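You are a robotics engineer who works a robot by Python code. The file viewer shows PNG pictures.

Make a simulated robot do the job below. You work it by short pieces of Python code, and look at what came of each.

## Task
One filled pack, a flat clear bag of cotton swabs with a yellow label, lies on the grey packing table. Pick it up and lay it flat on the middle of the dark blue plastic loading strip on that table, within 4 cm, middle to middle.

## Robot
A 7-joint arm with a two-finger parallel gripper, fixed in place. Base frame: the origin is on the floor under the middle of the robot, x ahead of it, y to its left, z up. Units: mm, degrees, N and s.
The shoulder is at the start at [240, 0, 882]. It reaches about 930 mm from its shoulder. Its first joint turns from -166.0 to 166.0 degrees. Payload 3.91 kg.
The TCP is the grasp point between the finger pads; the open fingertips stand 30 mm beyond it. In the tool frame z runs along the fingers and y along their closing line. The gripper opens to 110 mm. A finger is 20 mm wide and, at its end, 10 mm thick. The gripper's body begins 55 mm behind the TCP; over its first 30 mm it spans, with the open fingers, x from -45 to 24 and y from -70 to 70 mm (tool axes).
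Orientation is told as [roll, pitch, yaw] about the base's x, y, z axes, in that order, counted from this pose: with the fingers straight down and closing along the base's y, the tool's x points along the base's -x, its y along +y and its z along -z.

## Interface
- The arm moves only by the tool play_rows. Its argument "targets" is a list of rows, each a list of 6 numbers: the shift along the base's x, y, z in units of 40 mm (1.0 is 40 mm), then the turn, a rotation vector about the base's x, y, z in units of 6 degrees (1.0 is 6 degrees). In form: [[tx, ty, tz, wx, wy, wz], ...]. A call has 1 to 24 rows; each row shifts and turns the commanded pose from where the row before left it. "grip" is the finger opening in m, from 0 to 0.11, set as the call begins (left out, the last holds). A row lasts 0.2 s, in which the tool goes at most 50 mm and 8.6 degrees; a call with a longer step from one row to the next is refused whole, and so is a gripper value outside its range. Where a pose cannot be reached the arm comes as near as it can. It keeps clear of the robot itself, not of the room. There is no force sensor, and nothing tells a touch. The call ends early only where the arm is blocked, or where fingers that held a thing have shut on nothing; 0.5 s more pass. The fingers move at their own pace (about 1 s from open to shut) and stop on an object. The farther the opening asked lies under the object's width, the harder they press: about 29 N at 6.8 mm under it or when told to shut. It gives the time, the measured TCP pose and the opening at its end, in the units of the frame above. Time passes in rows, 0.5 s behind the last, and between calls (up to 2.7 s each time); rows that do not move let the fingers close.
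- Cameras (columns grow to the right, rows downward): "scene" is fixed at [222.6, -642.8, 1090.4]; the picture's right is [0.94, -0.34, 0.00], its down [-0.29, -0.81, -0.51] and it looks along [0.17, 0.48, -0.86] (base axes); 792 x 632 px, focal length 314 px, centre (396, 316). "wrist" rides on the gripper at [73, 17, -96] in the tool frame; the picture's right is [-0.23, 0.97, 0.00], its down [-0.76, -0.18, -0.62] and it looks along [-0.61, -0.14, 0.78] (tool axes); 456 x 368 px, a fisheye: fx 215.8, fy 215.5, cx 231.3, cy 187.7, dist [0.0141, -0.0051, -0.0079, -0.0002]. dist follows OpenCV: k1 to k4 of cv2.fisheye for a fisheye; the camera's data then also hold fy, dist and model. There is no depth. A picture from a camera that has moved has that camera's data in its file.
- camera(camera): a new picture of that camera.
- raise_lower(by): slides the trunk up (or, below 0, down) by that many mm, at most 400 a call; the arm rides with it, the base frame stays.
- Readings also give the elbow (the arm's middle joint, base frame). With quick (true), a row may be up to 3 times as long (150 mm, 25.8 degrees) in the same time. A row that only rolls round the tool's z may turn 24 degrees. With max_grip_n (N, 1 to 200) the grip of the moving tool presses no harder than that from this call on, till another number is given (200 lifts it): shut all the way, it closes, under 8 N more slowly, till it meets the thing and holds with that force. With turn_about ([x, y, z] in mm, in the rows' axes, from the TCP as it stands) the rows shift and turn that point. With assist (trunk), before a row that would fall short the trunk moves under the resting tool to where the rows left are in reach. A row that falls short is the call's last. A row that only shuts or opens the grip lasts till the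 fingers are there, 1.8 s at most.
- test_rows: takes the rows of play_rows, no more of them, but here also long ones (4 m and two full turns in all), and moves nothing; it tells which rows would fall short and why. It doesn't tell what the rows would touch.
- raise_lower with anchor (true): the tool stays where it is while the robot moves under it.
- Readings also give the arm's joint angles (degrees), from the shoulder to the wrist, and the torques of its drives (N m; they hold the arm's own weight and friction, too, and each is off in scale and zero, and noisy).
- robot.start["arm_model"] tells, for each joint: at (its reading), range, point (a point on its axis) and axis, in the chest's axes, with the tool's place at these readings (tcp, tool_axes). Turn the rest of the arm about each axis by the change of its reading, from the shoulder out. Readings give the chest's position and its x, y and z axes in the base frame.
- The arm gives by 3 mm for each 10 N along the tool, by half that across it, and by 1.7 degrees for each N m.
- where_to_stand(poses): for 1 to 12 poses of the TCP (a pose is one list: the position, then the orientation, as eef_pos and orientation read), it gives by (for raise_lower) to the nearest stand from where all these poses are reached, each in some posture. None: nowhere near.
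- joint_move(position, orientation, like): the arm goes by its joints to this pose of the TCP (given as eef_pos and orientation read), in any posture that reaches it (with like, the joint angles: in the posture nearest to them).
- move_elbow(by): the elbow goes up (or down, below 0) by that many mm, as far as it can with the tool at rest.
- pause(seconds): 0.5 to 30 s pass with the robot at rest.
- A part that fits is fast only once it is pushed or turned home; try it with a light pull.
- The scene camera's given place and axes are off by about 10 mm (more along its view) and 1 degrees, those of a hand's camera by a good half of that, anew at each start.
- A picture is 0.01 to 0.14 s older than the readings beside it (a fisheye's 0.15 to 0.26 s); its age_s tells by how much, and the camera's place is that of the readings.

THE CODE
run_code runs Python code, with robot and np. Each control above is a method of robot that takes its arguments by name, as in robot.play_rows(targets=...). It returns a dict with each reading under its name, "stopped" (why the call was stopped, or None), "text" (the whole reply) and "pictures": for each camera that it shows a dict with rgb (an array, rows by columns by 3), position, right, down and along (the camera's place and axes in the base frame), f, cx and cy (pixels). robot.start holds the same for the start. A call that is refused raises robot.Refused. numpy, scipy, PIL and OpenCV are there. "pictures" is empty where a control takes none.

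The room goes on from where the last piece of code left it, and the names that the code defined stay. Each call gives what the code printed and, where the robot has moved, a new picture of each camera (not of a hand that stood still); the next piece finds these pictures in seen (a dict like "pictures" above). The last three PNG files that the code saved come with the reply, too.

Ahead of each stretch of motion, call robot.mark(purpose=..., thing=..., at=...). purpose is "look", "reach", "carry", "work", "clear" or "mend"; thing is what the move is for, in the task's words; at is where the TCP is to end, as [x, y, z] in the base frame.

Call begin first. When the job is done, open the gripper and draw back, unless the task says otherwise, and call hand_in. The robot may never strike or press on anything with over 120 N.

Request:
begin()

```text
The code runs in /workdir/runs/start0.
time_s: 0.0
eef_pos: [368.5, -342.8, 806.8]
orientation: [0.1, 0.0, 0.0]
grip_width: 110.1
joint angles: [11.1, 83.1, 63.7, 126.4, -100.4, -115.2, -138.2]
joint torques: [-0.7, 18.95, -8.45, -1.03, -0.12, 0.01, 0.07]
elbow: [587.4, -98.8, 853.8]
trunk travel left (down, up): [-397.0, 285.0]
chest position: [139.9, 0.5, 882.0]
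chest axes: [[1.0, -0.0002, 0.0], [0.0002, 1.0, 0.0], [0.0, 0.0, 1.0]]
at 0 s; pictures: scene, wrist
```

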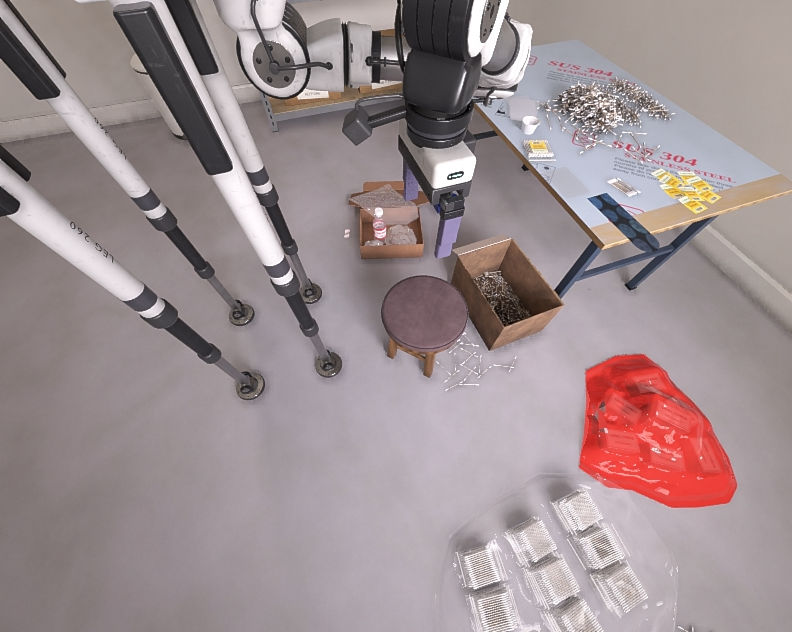

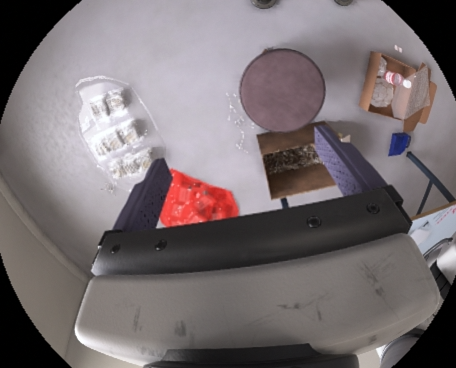

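```python
from PIL import Image
import json
s=robot.start
print(s.keys())
print(s['arm_model'])
for k,p in s['pictures'].items():
    print(k,{a:b for a,b in p.items() if a!='rgb'})
im=Image.fromarray(s['pictures']['scene']['rgb'])
im.crop((470,30,792,290)).resize((1288,1040),Image.LANCZOS).save('a.png')
im.crop((500,110,680,260)).resize((1260,1050),Image.BICUBIC).save('b.png')
```

```text
dict_keys(['stopped', 'text', 'time_s', 'eef_pos', 'orientation', 'grip_width', 'joint angles', 'joint torques', 'elbow', 'trunk travel left (down, up)', 'chest position', 'chest axes', 'pictures', 'arm_model'])
{'at': [11.14, 83.06, 63.73, 126.4, -100.4, -115.17, -138.24], 'range': [[-164.0, 164.0], [-66.0, 124.0], [-147.0, 147.0], [2.0, 147.0], [-164.0, 164.0], [-115.0, 115.0], [-172.0, 172.0]], 'point': [[100.0, 0.0, 100.0], [100.0, 0.0, 0.0], [205.2, -20.7, -13.1], [446.4, -100.5, -28.0], [393.7, -194.0, 26.7], [228.4, -341.5, 130.9], [228.4, -341.5, 60.9]], 'axis': [[0.0, 0.0, -1.0], [-0.1933, -0.9811, 0.0], [0.9739, -0.1919, -0.1209], [-0.1919, -0.4133, -0.8901], [-0.6753, -0.6026, 0.4254], [-0.6658, 0.7461, -0.0001], [-0.0001, -0.0001, -1.0]], 'slides': [False, False, False, False, False, False, False], 'tcp': [228.4, -341.5, -74.1], 'tool_axes': [[-1.0, 0.0003, 0.0001], [0.0003, 1.0, -0.0001], [-0.0001, -0.0001, -1.0]]}
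scene {'position': array([ 222.6, -642.8, 1090.4]), 'right': array([ 0.942 , -0.3356,  0.    ]), 'down': array([-0.2894, -0.8123, -0.5064]), 'along': array([ 0.17  ,  0.477 , -0.8623]), 'f': 313.6, 'cx': 396.0, 'cy': 316.0, 'age_s': 0.076}
wrist {'position': array([ 295.5, -324.6,  903.4]), 'right': array([ 2.269e-01,  9.739e-01, -4.000e-04]), 'down': array([ 0.7624, -0.1773,  0.6224]), 'along': array([ 0.6061, -0.1415, -0.7828]), 'f': 215.8, 'cx': 231.3, 'cy': 187.7, 'fy': 215.5, 'dist': array([ 0.0141, -0.0051, -0.0079, -0.0002]), 'model': 'fisheye', 'age_s': 0.169}
at 0 s; pictures: a.png, b.png
```

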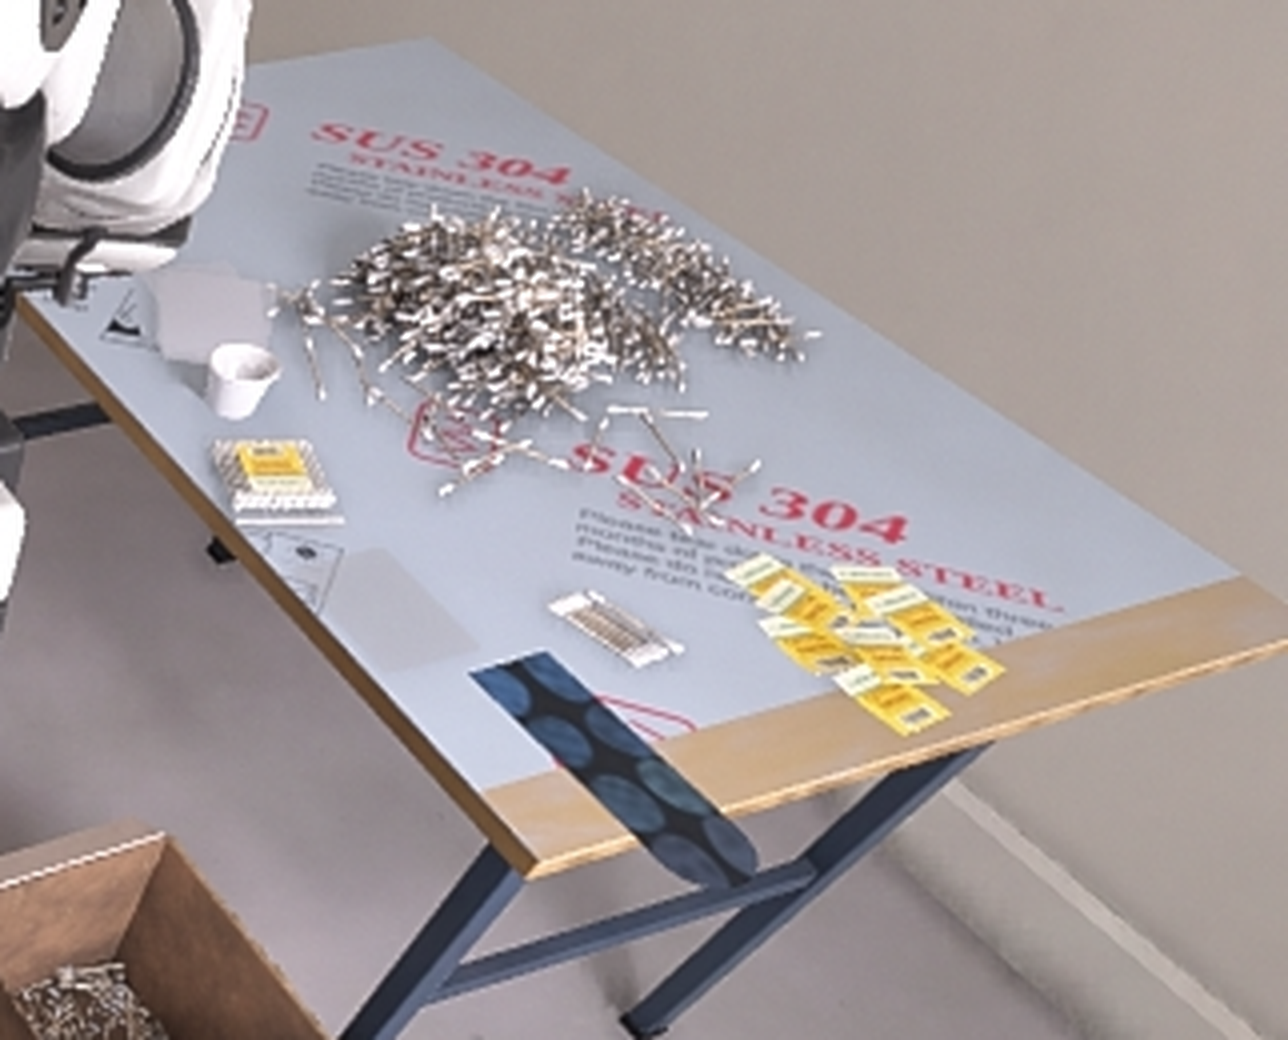

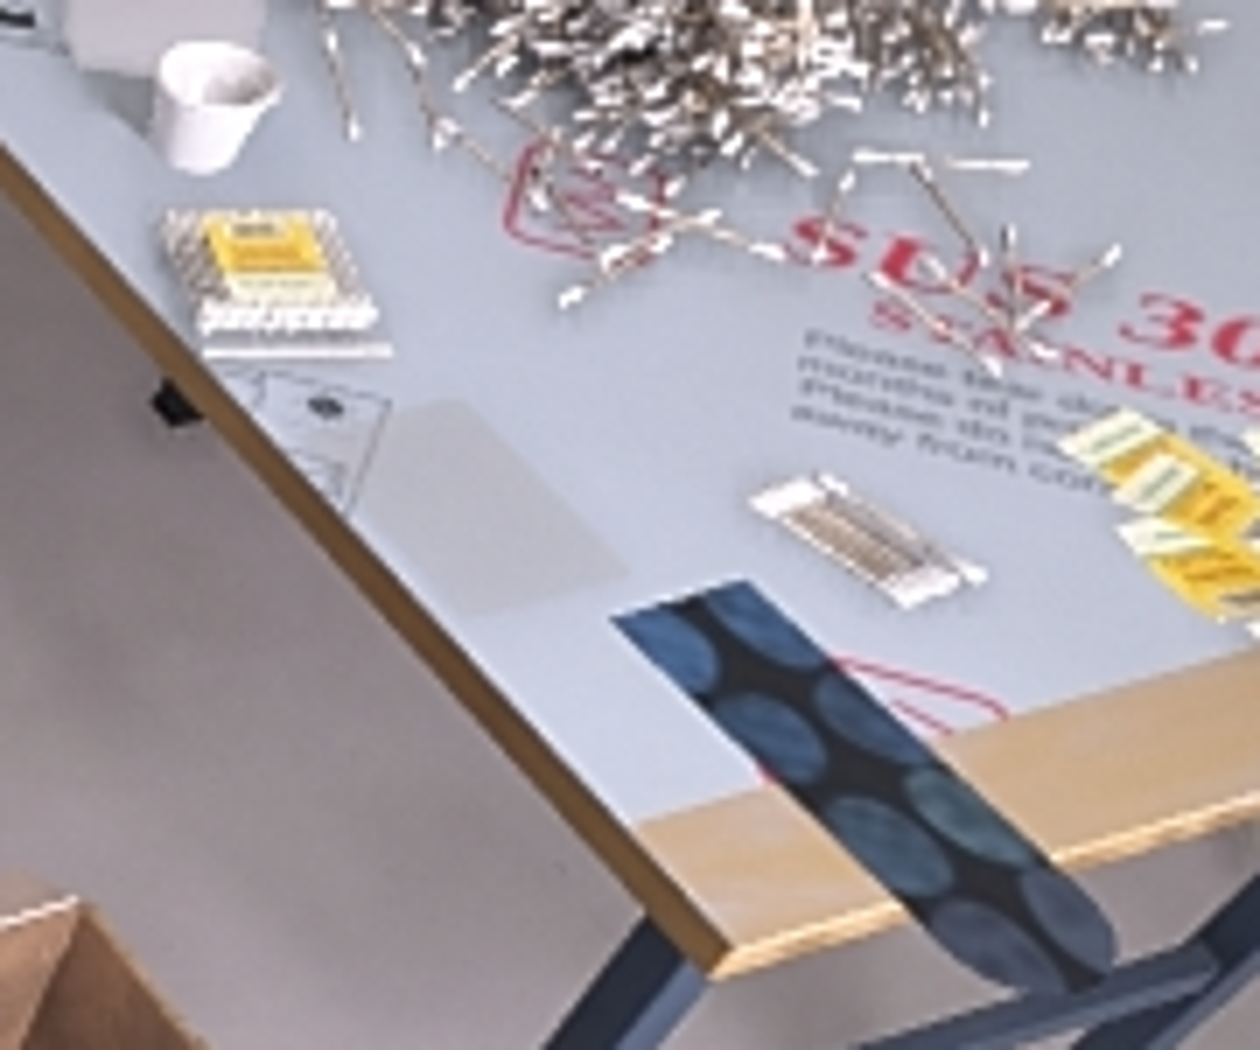

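```python
import cv2
from scipy.spatial.transform import Rotation as Rot
def shot(cam,n=6):
    ps=[robot.camera(camera=cam)['pictures'][cam] for _ in range(n)]
    p=dict(ps[-1]); p['rgb']=np.mean([q['rgb'].astype(float) for q in ps],0).round().astype(np.uint8); return p
def ray(p,u,v):
    if p.get('model')=='fisheye':
        K=np.array([[p['f'],0,p['cx']],[0,p['fy'],p['cy']],[0,0,1.]])
        x,y=cv2.fisheye.undistortPoints(np.array([[[u,v]]],float),K,np.array(p['dist'],float))[0,0]
    else:
        x,y=(u-p['cx'])/p['f'],(v-p['cy'])/p['f']
    d=x*np.array(p['right'])+y*np.array(p['down'])+np.array(p['along']); return d/np.linalg.norm(d)
def onz(p,u,v,z):
    d=ray(p,u,v); o=np.array(p['position']); return o+d*(z-o[2])/d[2]
def proj(p,P):
    P=np.atleast_2d(np.array(P,float))-p['position']
    x,y,z=P@p['right'],P@p['down'],P@p['along']
    if p.get('model')=='fisheye':
        r=np.hypot(x,y)+1e-9; t=np.arctan2(r,z); k=p['dist']
        td=t*(1+k[0]*t**2+k[1]*t**4+k[2]*t**6+k[3]*t**8)
        return np.c_[p['cx']+p['f']*td*x/r,p['cy']+p['fy']*td*y/r]
    return np.c_[p['cx']+p['f']*x/z,p['cy']+p['f']*y/z]
def tri(obs):
    A=np.zeros((3,3));b=np.zeros(3)
    for p,u,v in obs:
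        d=ray(p,u,v);M=np.eye(3)-np.outer(d,d);A+=M;b+=M@p['position']
    X=np.linalg.solve(A,b)
    return X,[float(np.linalg.norm(np.cross(X-p['position'],ray(p,u,v)))) for p,u,v in obs]
def ortho(p,z,x0,x1,y0,y1,s=2,grid=50):
    # x to the right, y up
    xs=np.arange(x0,x1,1/s);ys=np.arange(y1,y0,-1/s);X,Y=np.meshgrid(xs,ys)
    uv=proj(p,np.c_[X.ravel(),Y.ravel(),np.full(X.size,z)]).astype(np.float32)
    o=cv2.remap(p['rgb'],uv[:,0].reshape(X.shape),uv[:,1].reshape(X.shape),cv2.INTER_CUBIC)
    if grid:
        for x in range(int(np.ceil(x0/grid)*grid),int(x1),grid):
            c=int((x-x0)*s);o[:,c]=o[:,c]//2+np.array([0,127,0],np.uint8);cv2.putText(o,str(x),(c+2,12),0,.45,(0,0,0),1)
        for y in range(int(np.ceil((y0+1)/grid)*grid),int(y1),grid):
            r=int((y1-y)*s);o[r]=o[r]//2+np.array([0,127,0],np.uint8);cv2.putText(o,str(y),(2,r-2),0,.45,(0,0,0),1)
    return o
S0=shot('scene');W0=shot('wrist')
Image.fromarray(W0['rgb']).crop((336,110,456,300)).resize((720,1140),Image.BICUBIC).save('a.png')
Image.fromarray(S0['rgb']).crop((380,60,680,320)).resize((1200,1040),Image.BICUBIC).save('b.png')
np.set_printoptions(precision=1,suppress=True)
print('feet',onz(S0,631,289,0),onz(S0,525,170,0))
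for z in (400,450,500,550,600,650,700):
    print(z,'corner',onz(S0,604,246,z),'far',onz(S0,577.5,39.5,z),'pack',onz(S0,538,149,z),'strip',onz(S0,597,195.5,z),onz(S0,654,251,z))
```

```text
feet [1422.4 -249.3    0. ] [1427.3  605.3    0. ]
400 corner [1014.5 -241.3  400. ] far [1833.8 1015.9  400. ] pack [1097.1  239.8  400. ] strip [1137.6  -49.3  400. ] [1138.7 -306.2  400. ]
450 corner [ 957.1 -270.4  450. ] far [1717.1  895.7  450. ] pack [1033.8  175.9  450. ] strip [1071.4  -92.3  450. ] [1072.4 -330.6  450. ]
500 corner [ 899.8 -299.5  500. ] far [1600.4  775.6  500. ] pack [970.4 112.  500. ] strip [1005.1 -135.2  500. ] [1006.  -354.9  500. ]
550 corner [ 842.4 -328.5  550. ] far [1483.7  655.5  550. ] pack [907.1  48.  550. ] strip [ 938.8 -178.2  550. ] [ 939.7 -379.3  550. ]
600 corner [ 785.1 -357.6  600. ] far [1367.   535.4  600. ] pack [843.8 -15.9 600. ] strip [ 872.6 -221.2  600. ] [ 873.4 -403.7  600. ]
650 corner [ 727.7 -386.7  650. ] far [1250.3  415.2  650. ] pack [780.4 -79.8 650. ] strip [ 806.3 -264.2  650. ] [ 807.  -428.1  650. ]
700 corner [ 670.4 -415.8  700. ] far [1133.7  295.1  700. ] pack [ 717.1 -143.7  700. ] strip [ 740.  -307.2  700. ] [ 740.7 -452.4  700. ]
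at 0 s; pictures: a.png, b.png
```

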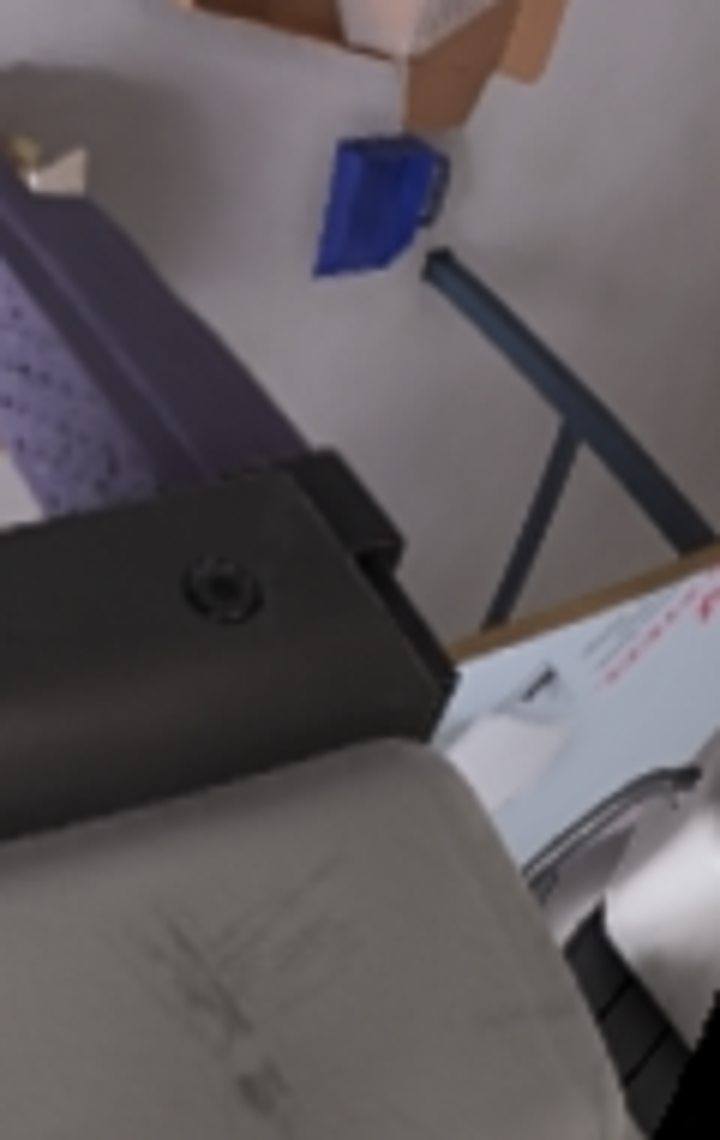

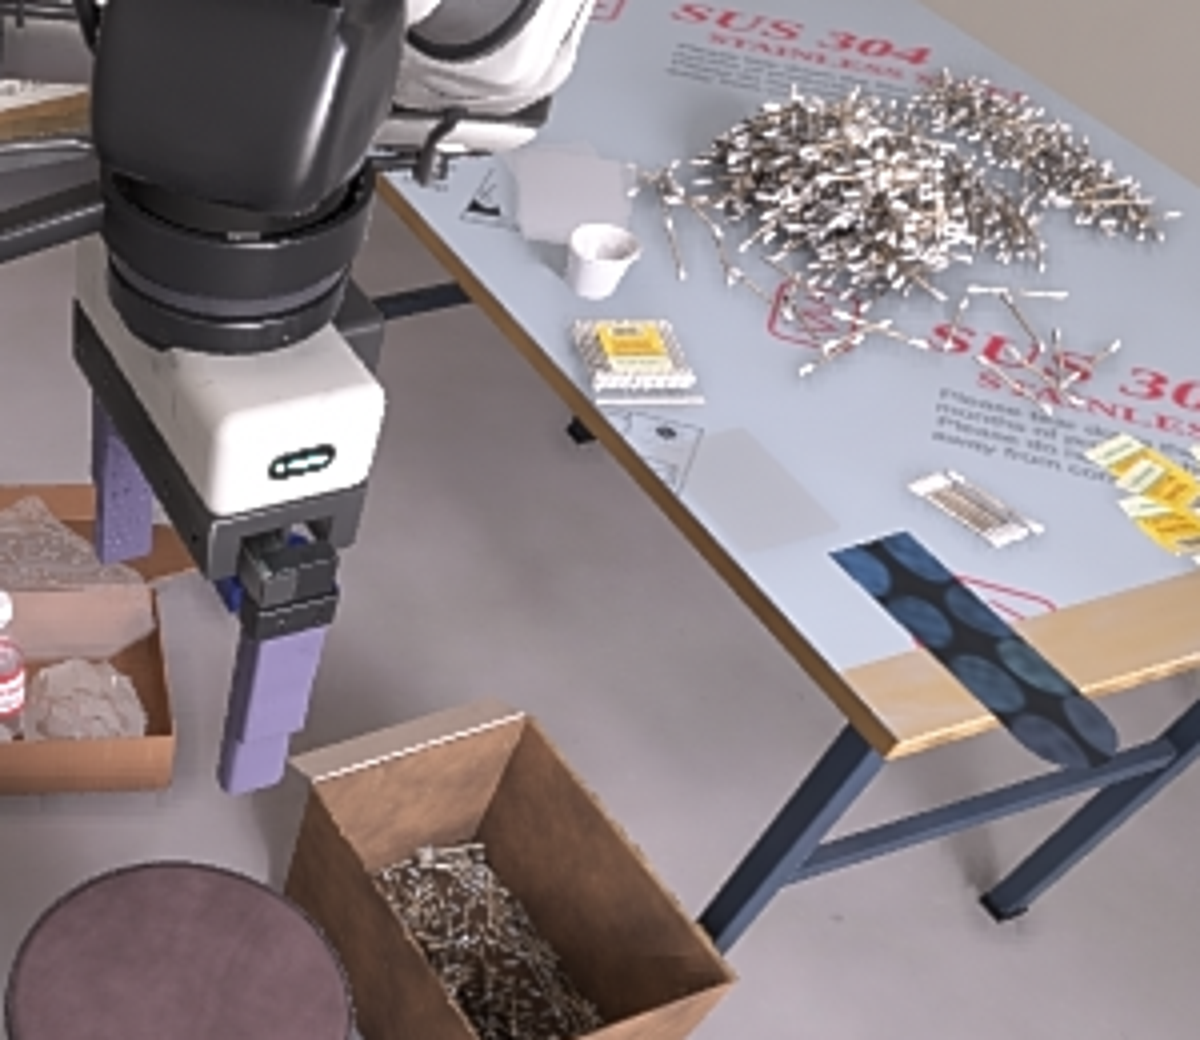

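```python
print('foot near left',onz(W0,408.5,154,0))
print('mark',tri([(W0,336+540/6-.5,110+685/6-.5),(S0,380+484/4-.5,60+207/4-.5)]))
for z in (500,520,540,560,580):
    print(z,'edge W',onz(W0,336+460/6-.5,110+666/6-.5,z),onz(W0,336+715/6-.5,110+566/6-.5,z),'edge S',onz(S0,604,247.5,z),onz(S0,380+390/4,60+180/4,z))
Image.fromarray(ortho(S0,545,780,1250,-430,260,2)).save('a.png')
```

```text
foot near left [983.9 612.7   0. ]
mark (array([933.1, 301.9, 527.2]), [2.0252775126637097, 2.0252775126635716])
500 edge W [917.7 233.4 500. ] [913.8 523.5 500. ] edge S [ 896.5 -303.6  500. ] [912.6 417.1 500. ]
520 edge W [886.9 205.7 520. ] [883.1 481.4 520. ] edge S [ 873.7 -315.1  520. ] [889.2 381.2 520. ]
540 edge W [856.  178.1 540. ] [852.5 439.4 540. ] edge S [ 850.9 -326.6  540. ] [865.8 345.3 540. ]
560 edge W [825.2 150.4 560. ] [821.8 397.3 560. ] edge S [ 828.  -338.1  560. ] [842.4 309.4 560. ]
580 edge W [794.3 122.7 580. ] [791.2 355.3 580. ] edge S [ 805.2 -349.6  580. ] [819.1 273.5 580. ]
at 0 s; pictures: a.png
```

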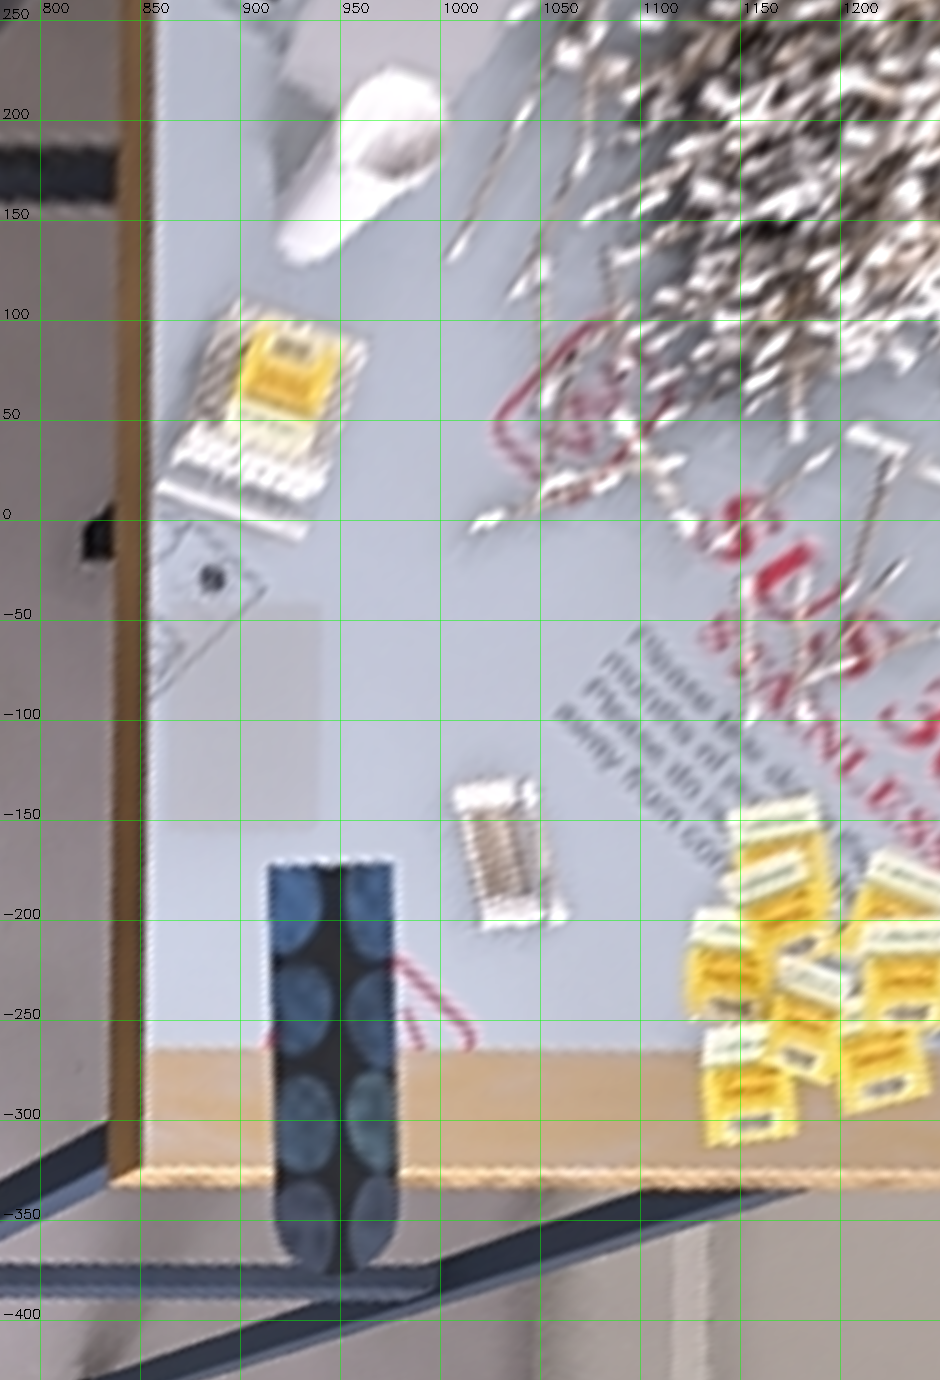

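```python
R0=np.diag([-1.,1,-1])
def Rof(o): return Rot.from_euler('xyz',o,degrees=True)
def axes(o): return Rof(o).as_matrix()@R0
def mkrows(P,Rs):
    return [list(np.r_[(P[i+1]-P[i])/40,(Rs[i+1]*Rs[i].inv()).as_rotvec(degrees=True)/6].astype(float)) for i in range(len(P)-1)]
def ease(n):
    t=np.linspace(0,1,n+1); return t*t*(3-2*t)
def line(p0,o0,p1,o1,n):
    p0,p1=np.array(p0,float),np.array(p1,float);s=ease(n)
    rv=(Rof(o1)*Rof(o0).inv()).as_rotvec()
    return mkrows([p0+(p1-p0)*a for a in s],[Rot.from_rotvec(rv*a)*Rof(o0) for a in s])
for th in (0,15,20,23,26):
    for yaw in (0,30,90):
        print(th,yaw,robot.where_to_stand(poses=[[911,53,561,0,-th,67.5],[966-27*np.sin(np.radians(th)),-263,562,0,-th,yaw]])['text'][:200].replace('\n',' | '))
p0=s['eef_pos'];o0=s['orientation']
rows=line(p0,o0,[890,5,685],[0,-22,67.5],21)
print(robot.test_rows(targets=rows)['text'])
P=[np.array(x,float) for x in (p0,[890,5,685],[911,53,561],[905,35,630],[950,-263,620],[956,-263,562])]
O=[o0,[0,-22,67.5],[0,-22,67.5],[0,-22,67.5],[0,-22,0],[0,-22,0]]
print(robot.test_rows(targets=mkrows(P,[Rof(o) for o in O]))['text'])
print(axes([0,-22,67.5]).round(2).tolist())
```

```text
0 0 by: None
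0 30 by: None
0 90 by: None
15 0 by: None
15 30 by: None
15 90 by: None
20 0 by: None
20 30 by: None
20 90 by: None
23 0 by: None
23 30 by: None
23 90 by: None
26 0 by: -100.0
26 30 by: None
26 90 by: None
every row is in reach
every row is in reach
[[-0.35, -0.92, 0.14], [-0.86, 0.38, 0.35], [-0.37, 0.0, -0.93]]
at 0 s; pictures: scene, wrist
```

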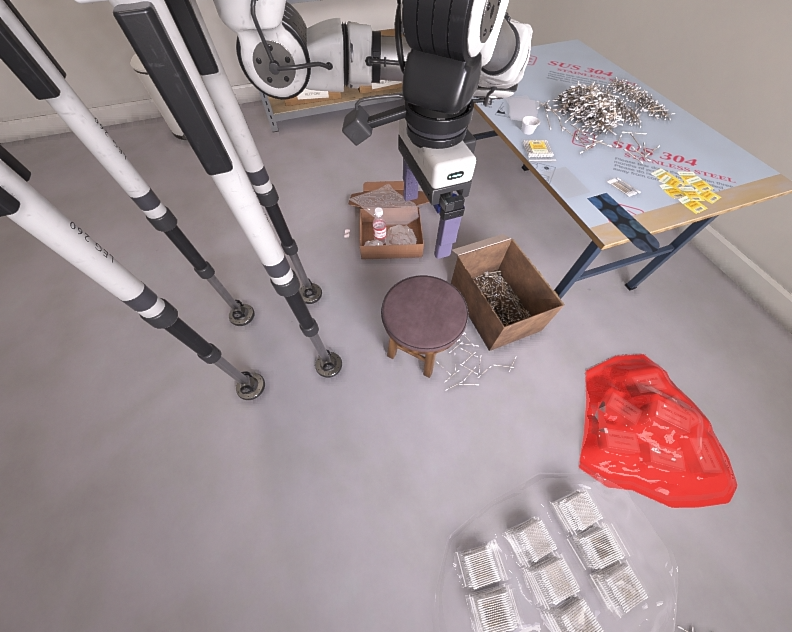

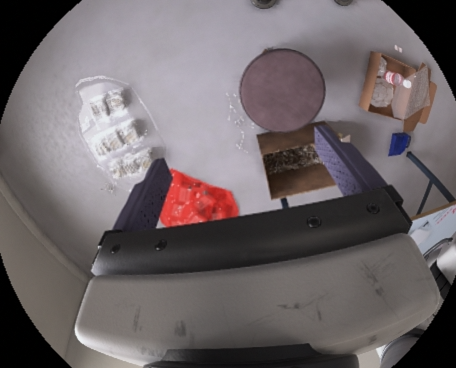

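```python
for th in (22,25,28):
  for x in (956,966,976,986):
    P=[np.array(q,float) for q in (p0,[890,5,685],[911,53,561],[905,35,630],[x-15,-263,620],[x,-263,562])]
    O=[o0]+[[0,-th,67.5]]*3+[[0,-th,0]]*2
    print(th,x,robot.test_rows(targets=mkrows(P,[Rof(o) for o in O]))['text'][:260].replace('\n',' | '))
```

```text
22 956 every row is in reach
22 966 every row is in reach
22 976 every row is in reach
22 986 would fall short: row 5 (row 5: the arm is stretched; short by 13.0 mm and 0.0 degrees; the last pose is in reach with the trunk moved by -50.0 mm; with assist the robot looks for a place from which the rows are in reach)
25 956 every row is in reach
25 966 every row is in reach
25 976 every row is in reach
25 986 every row is in reach
28 956 every row is in reach
28 966 every row is in reach
28 976 every row is in reach
28 986 every row is in reach
at 0 s; pictures: scene, wrist
```

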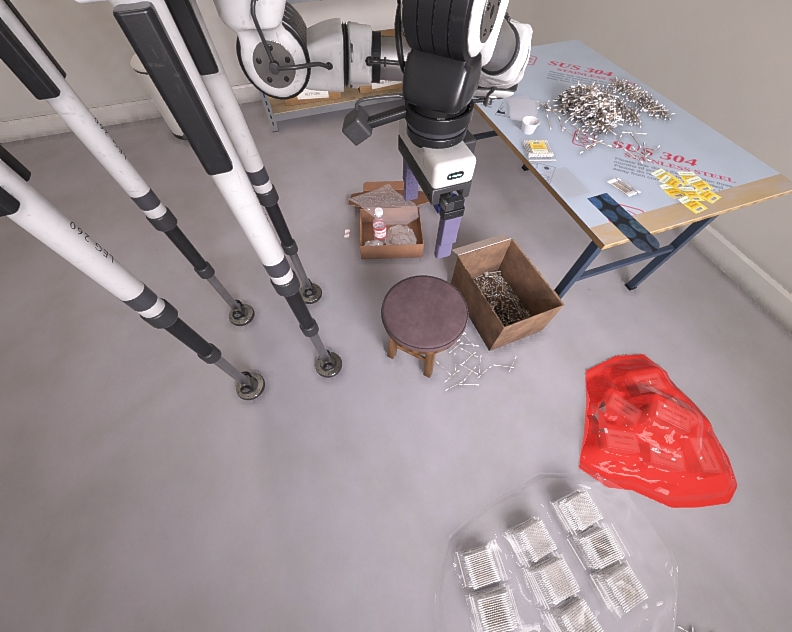

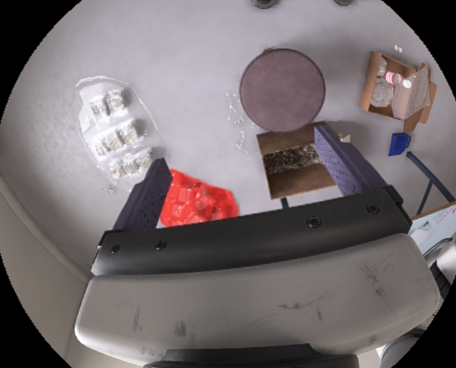

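```python
TH=23
cur=[np.array(p0,float),list(o0)]
def go(p,o,n,**k):
    r=robot.play_rows(targets=line(cur[0],cur[1],p,o,n),**k)
    cur[0]=np.array(p,float);cur[1]=list(o);print(r['text']);return r
robot.mark(purpose='reach',thing='filled pack of cotton swabs',at=[887,-3,688])
r=go([887,-3,688],[0,-TH,67.5],22)
S1=shot('scene');W1=shot('wrist')
Image.fromarray(W1['rgb']).resize((1368,1104),Image.BICUBIC).save('a.png')
Image.fromarray(np.hstack([ortho(W1,530,820,1120,-120,220,2.5),ortho(S0,530,820,1120,-120,220,2.5)])).save('b.png')
```

```text
time_s: 4.7
eef_pos: [888.7, -0.9, 690.7]
orientation: [0.1, -22.9, 67.1]
grip_width: 110.1
joint angles: [-29.0, 95.4, 97.9, 72.6, -76.2, -92.3, -110.6]
joint torques: [-0.61, 27.8, -9.52, -0.87, 0.6, -0.03, 0.11]
elbow: [570.4, 143.0, 909.8]
joints allow a turn about the tool's z of: [280.0, -60.0]
trunk travel left (down, up): [-397.0, 285.0]
chest position: [139.9, 0.5, 881.9]
chest axes: [[1.0, 0.0, -0.0001], [0.0, 1.0, 0.0], [0.0001, 0.0, 1.0]]
at 5 s; pictures: scene, wrist, a.png, b.png
```

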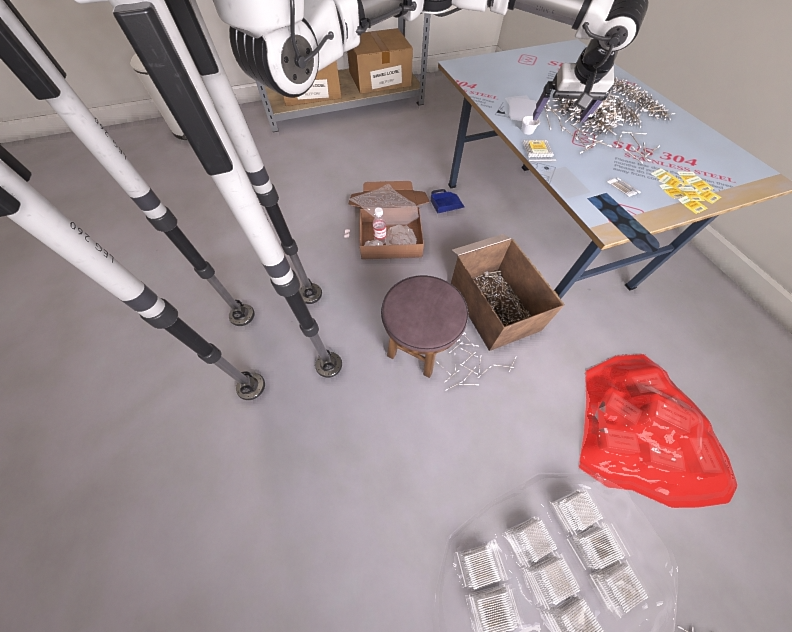

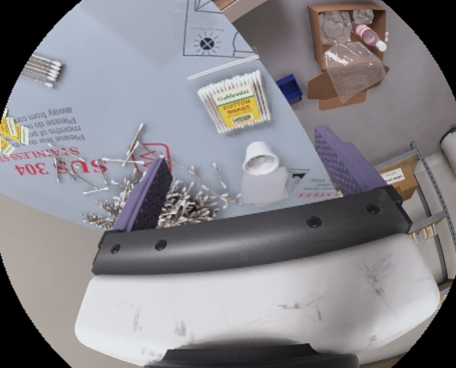

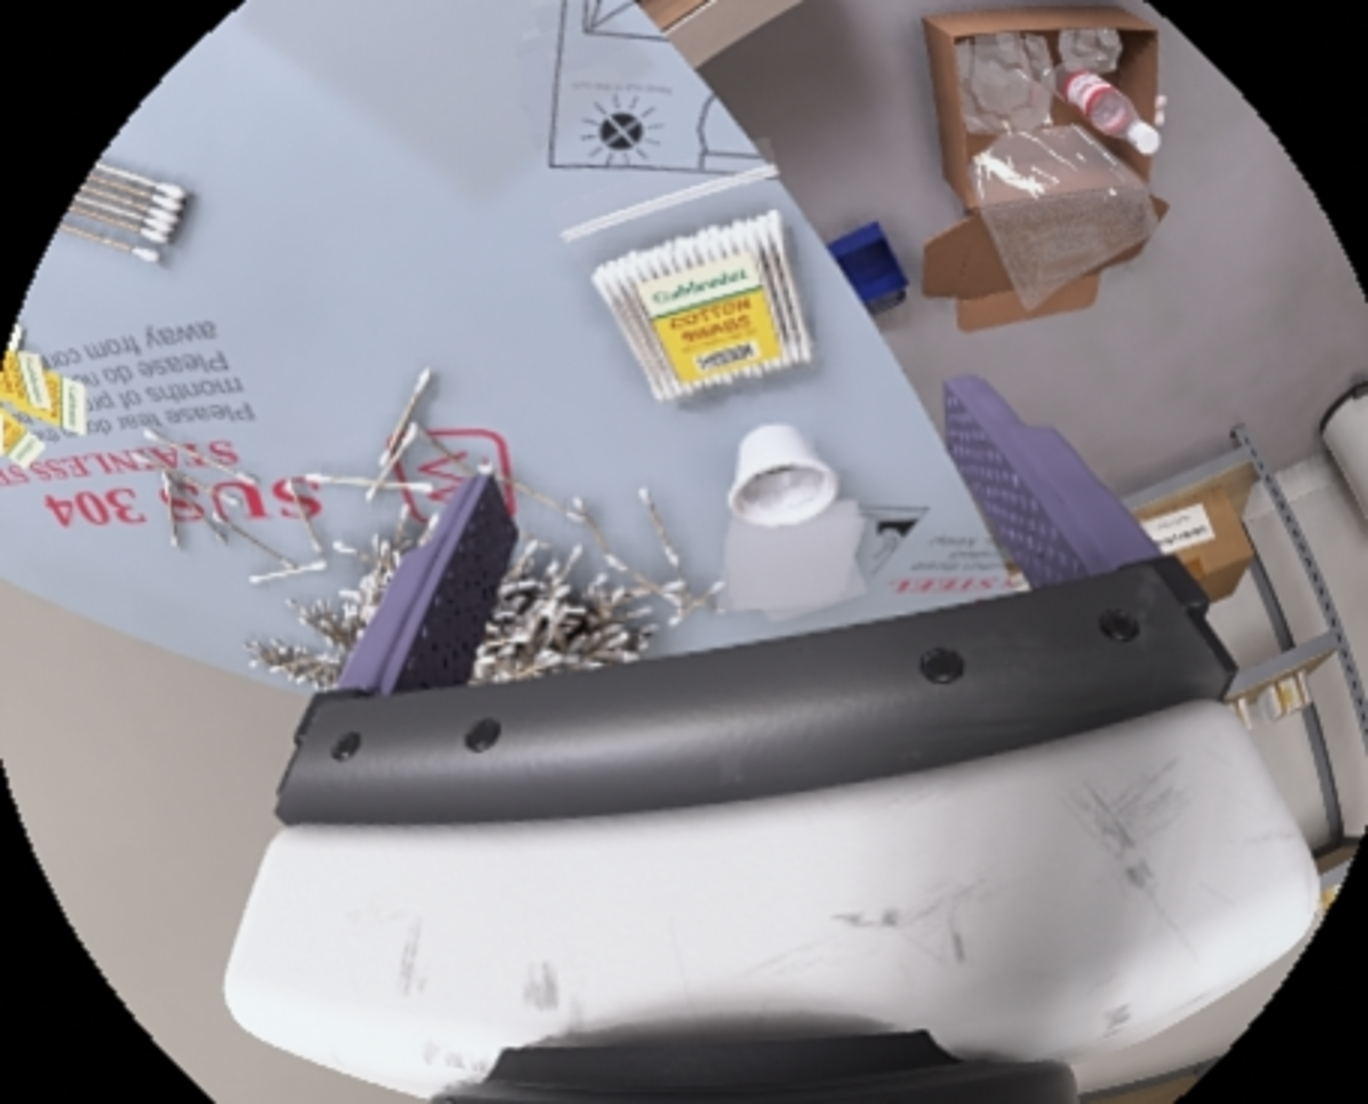

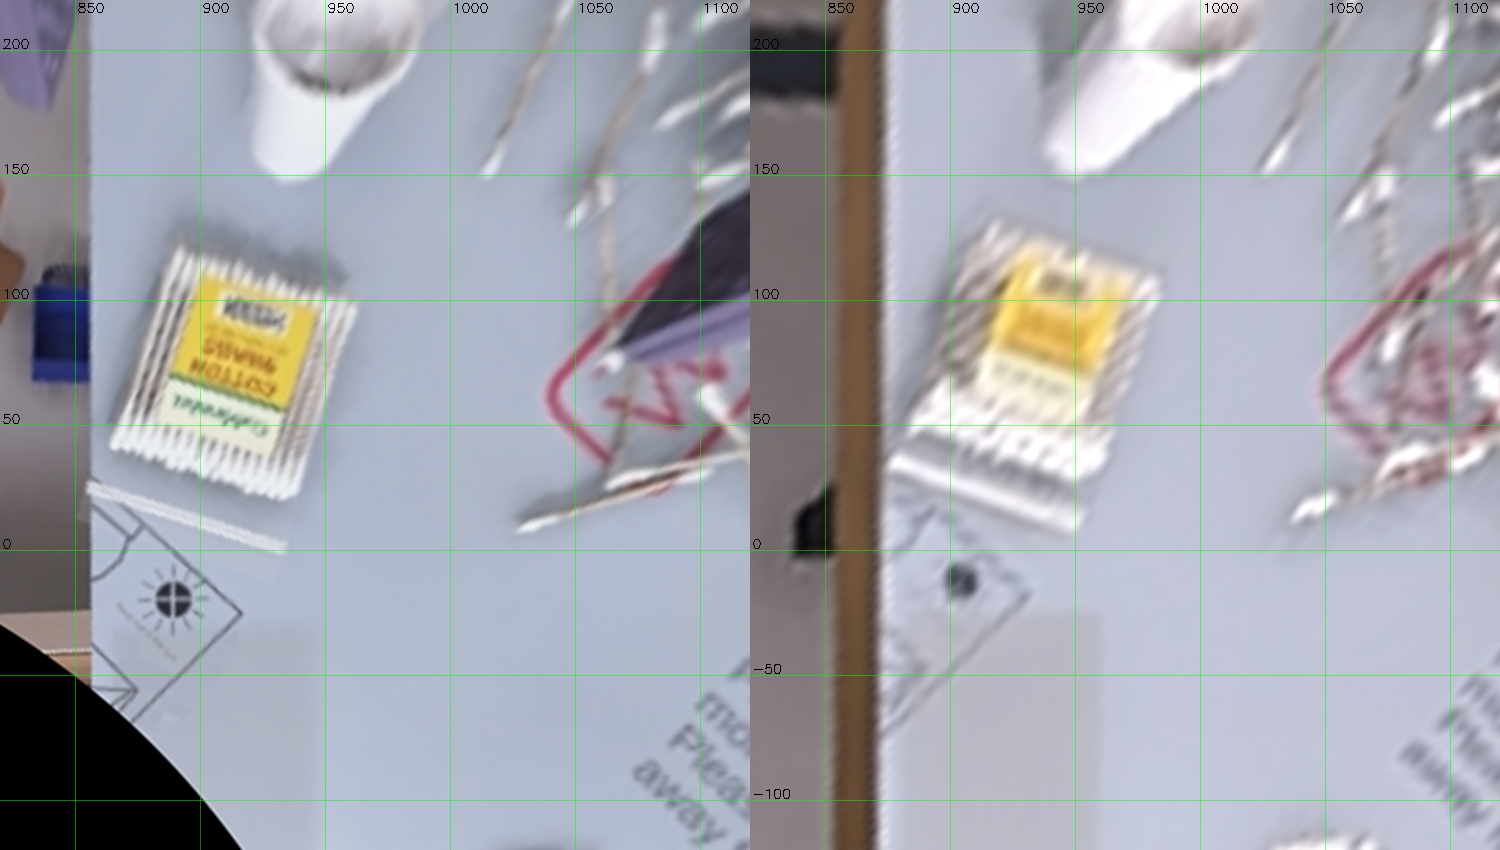

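```python
r1=robot.camera(camera='wrist');print(r1['text']);print({a:b for a,b in W1.items() if a!='rgb'})
Image.fromarray(np.hstack([ortho(W1,550,840,980,-30,140,5,20),ortho(S1,550,840,980,-30,140,5,20)])).save('b.png')
def fingers(p,pos,o,w,sc=4):
    A=axes(o);im=cv2.resize(p['rgb'],None,fx=sc,fy=sc,interpolation=cv2.INTER_CUBIC)
    for sg in (-1,1):
        pts=np.array([[x,sg*y,30] for x,y in ((-10,w/2),(10,w/2),(10,w/2+10),(-10,w/2+10))])@A.T+pos
        uv=(proj(p,pts)+.5)*sc-.5
        cv2.polylines(im,[uv.round().astype(np.int32)],True,(0,255,0),1)
    return im
pos1=r1.get('eef_pos',r['eef_pos']);o1=r1.get('orientation',r['orientation'])
Image.fromarray(fingers(W1,np.array(pos1),o1,110,5)[100:1100,550:1900]).save('a.png')
```

```text
taken
{'position': array([833.2, -90.7, 749.1]), 'right': array([-0.8,  0.6,  0.1]), 'down': array([0.3, 0.4, 0.9]), 'along': array([ 0.5,  0.7, -0.5]), 'f': 215.8, 'cx': 231.3, 'cy': 187.7, 'fy': 215.5, 'dist': array([ 0., -0., -0., -0.]), 'model': 'fisheye', 'age_s': 0.173}
at 5 s; pictures: b.png, a.png
```

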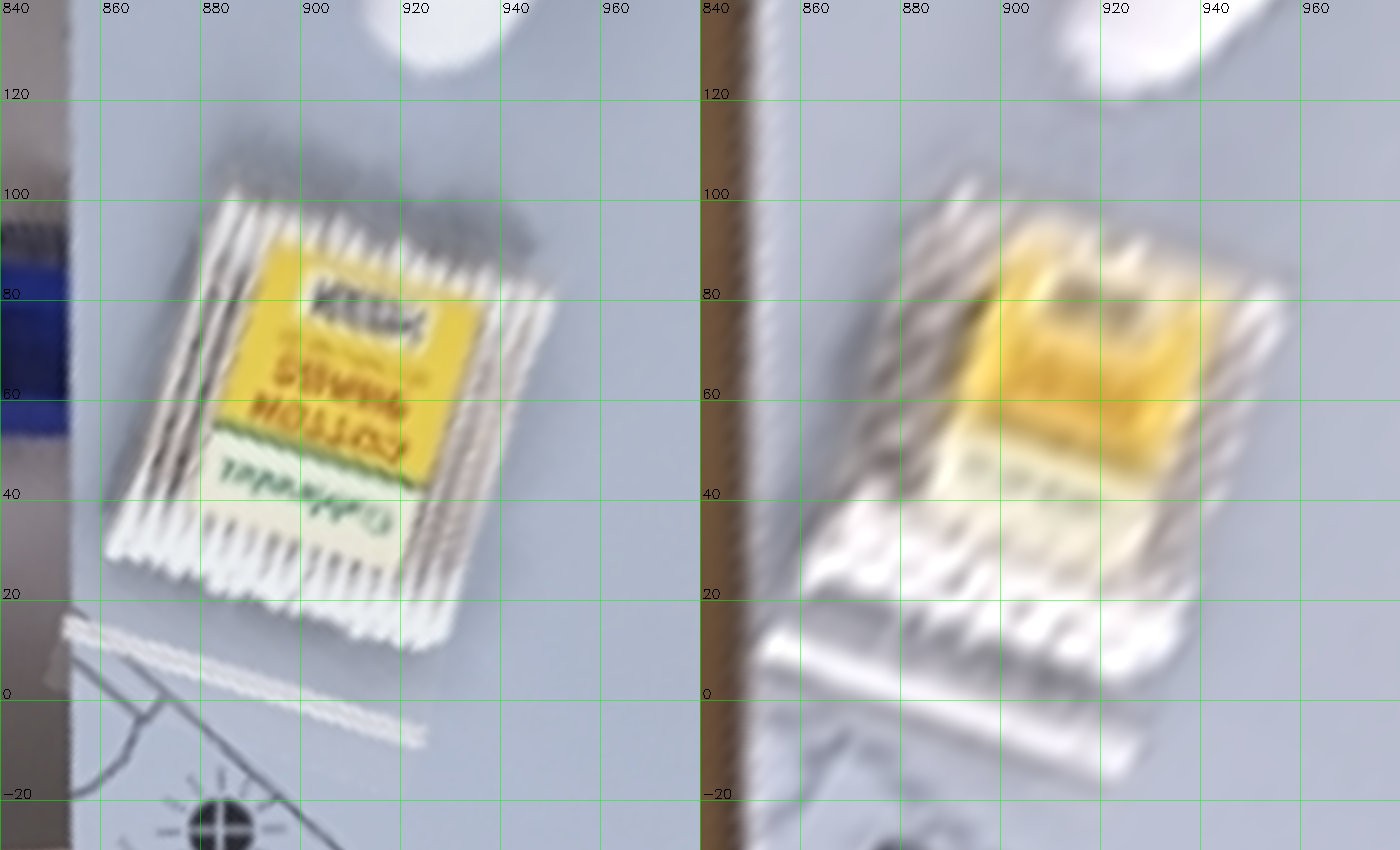

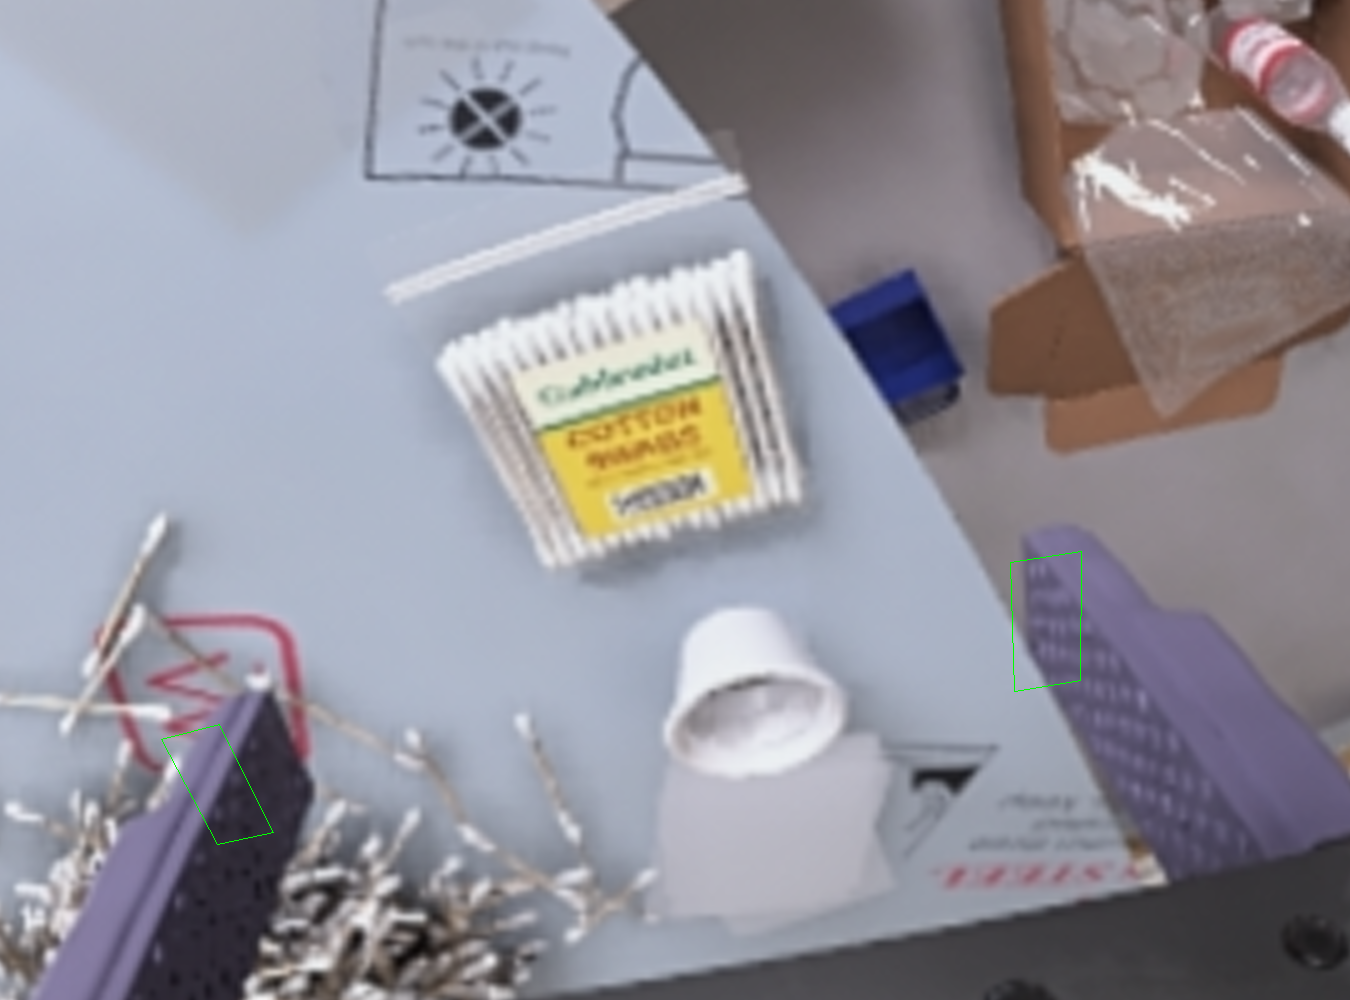

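```python
def crop(p,u0,v0,w,h,sc,pts=None,step=5):
    im=cv2.resize(p['rgb'][v0:v0+h,u0:u0+w],None,fx=sc,fy=sc,interpolation=cv2.INTER_CUBIC)
    for u in range(-(-u0//step)*step,u0+w,step):
        c=int((u-u0+.5)*sc);cv2.line(im,(c,0),(c,8),(255,255,0),1);cv2.putText(im,str(u),(c-12,20),0,.4,(255,255,0),1)
        for v in range(-(-v0//step)*step,v0+h,step): cv2.circle(im,(c,int((v-v0+.5)*sc)),1,(255,255,0),-1)
    for v in range(-(-v0//step)*step,v0+h,step):
        c=int((v-v0+.5)*sc);cv2.putText(im,str(v),(0,c+4),0,.4,(255,255,0),1)
    if pts is not None:
        for u,v in pts: cv2.circle(im,(int((u-u0+.5)*sc),int((v-v0+.5)*sc)),3,(0,255,0),1)
    return im
def tips(pos,o,w):
    return np.array([[x,sg*y,30] for sg in(-1,1) for x,y in ((-10,w/2),(10,w/2),(10,w/2+10),(-10,w/2+10))])@axes(o).T+pos
Image.fromarray(np.hstack([crop(W1,135,145,50,50,14),crop(W1,300,115,50,50,14)])).save('a.png')
Image.fromarray(np.hstack([crop(S0,395,180,70,85,9,proj(S0,tips(p0,o0,110))),crop(S1,520,60,85,85,9,proj(S1,tips(pos1,o1,110)))])).save('b.png')
Image.fromarray(np.hstack([crop(W0,135,145,50,50,14),crop(W0,300,115,50,50,14)])).save('c.png')
np.set_printoptions(precision=2,suppress=True)
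print(axes(o1).T@(W1['position']-pos1), axes(o0).T@(W0['position']-p0), r['pictures'].keys())
```

```text
[ 73.37  16.35 -94.36] [ 73.    18.37 -96.57] dict_keys([])
at 5 s; pictures: a.png, b.png, c.png
```

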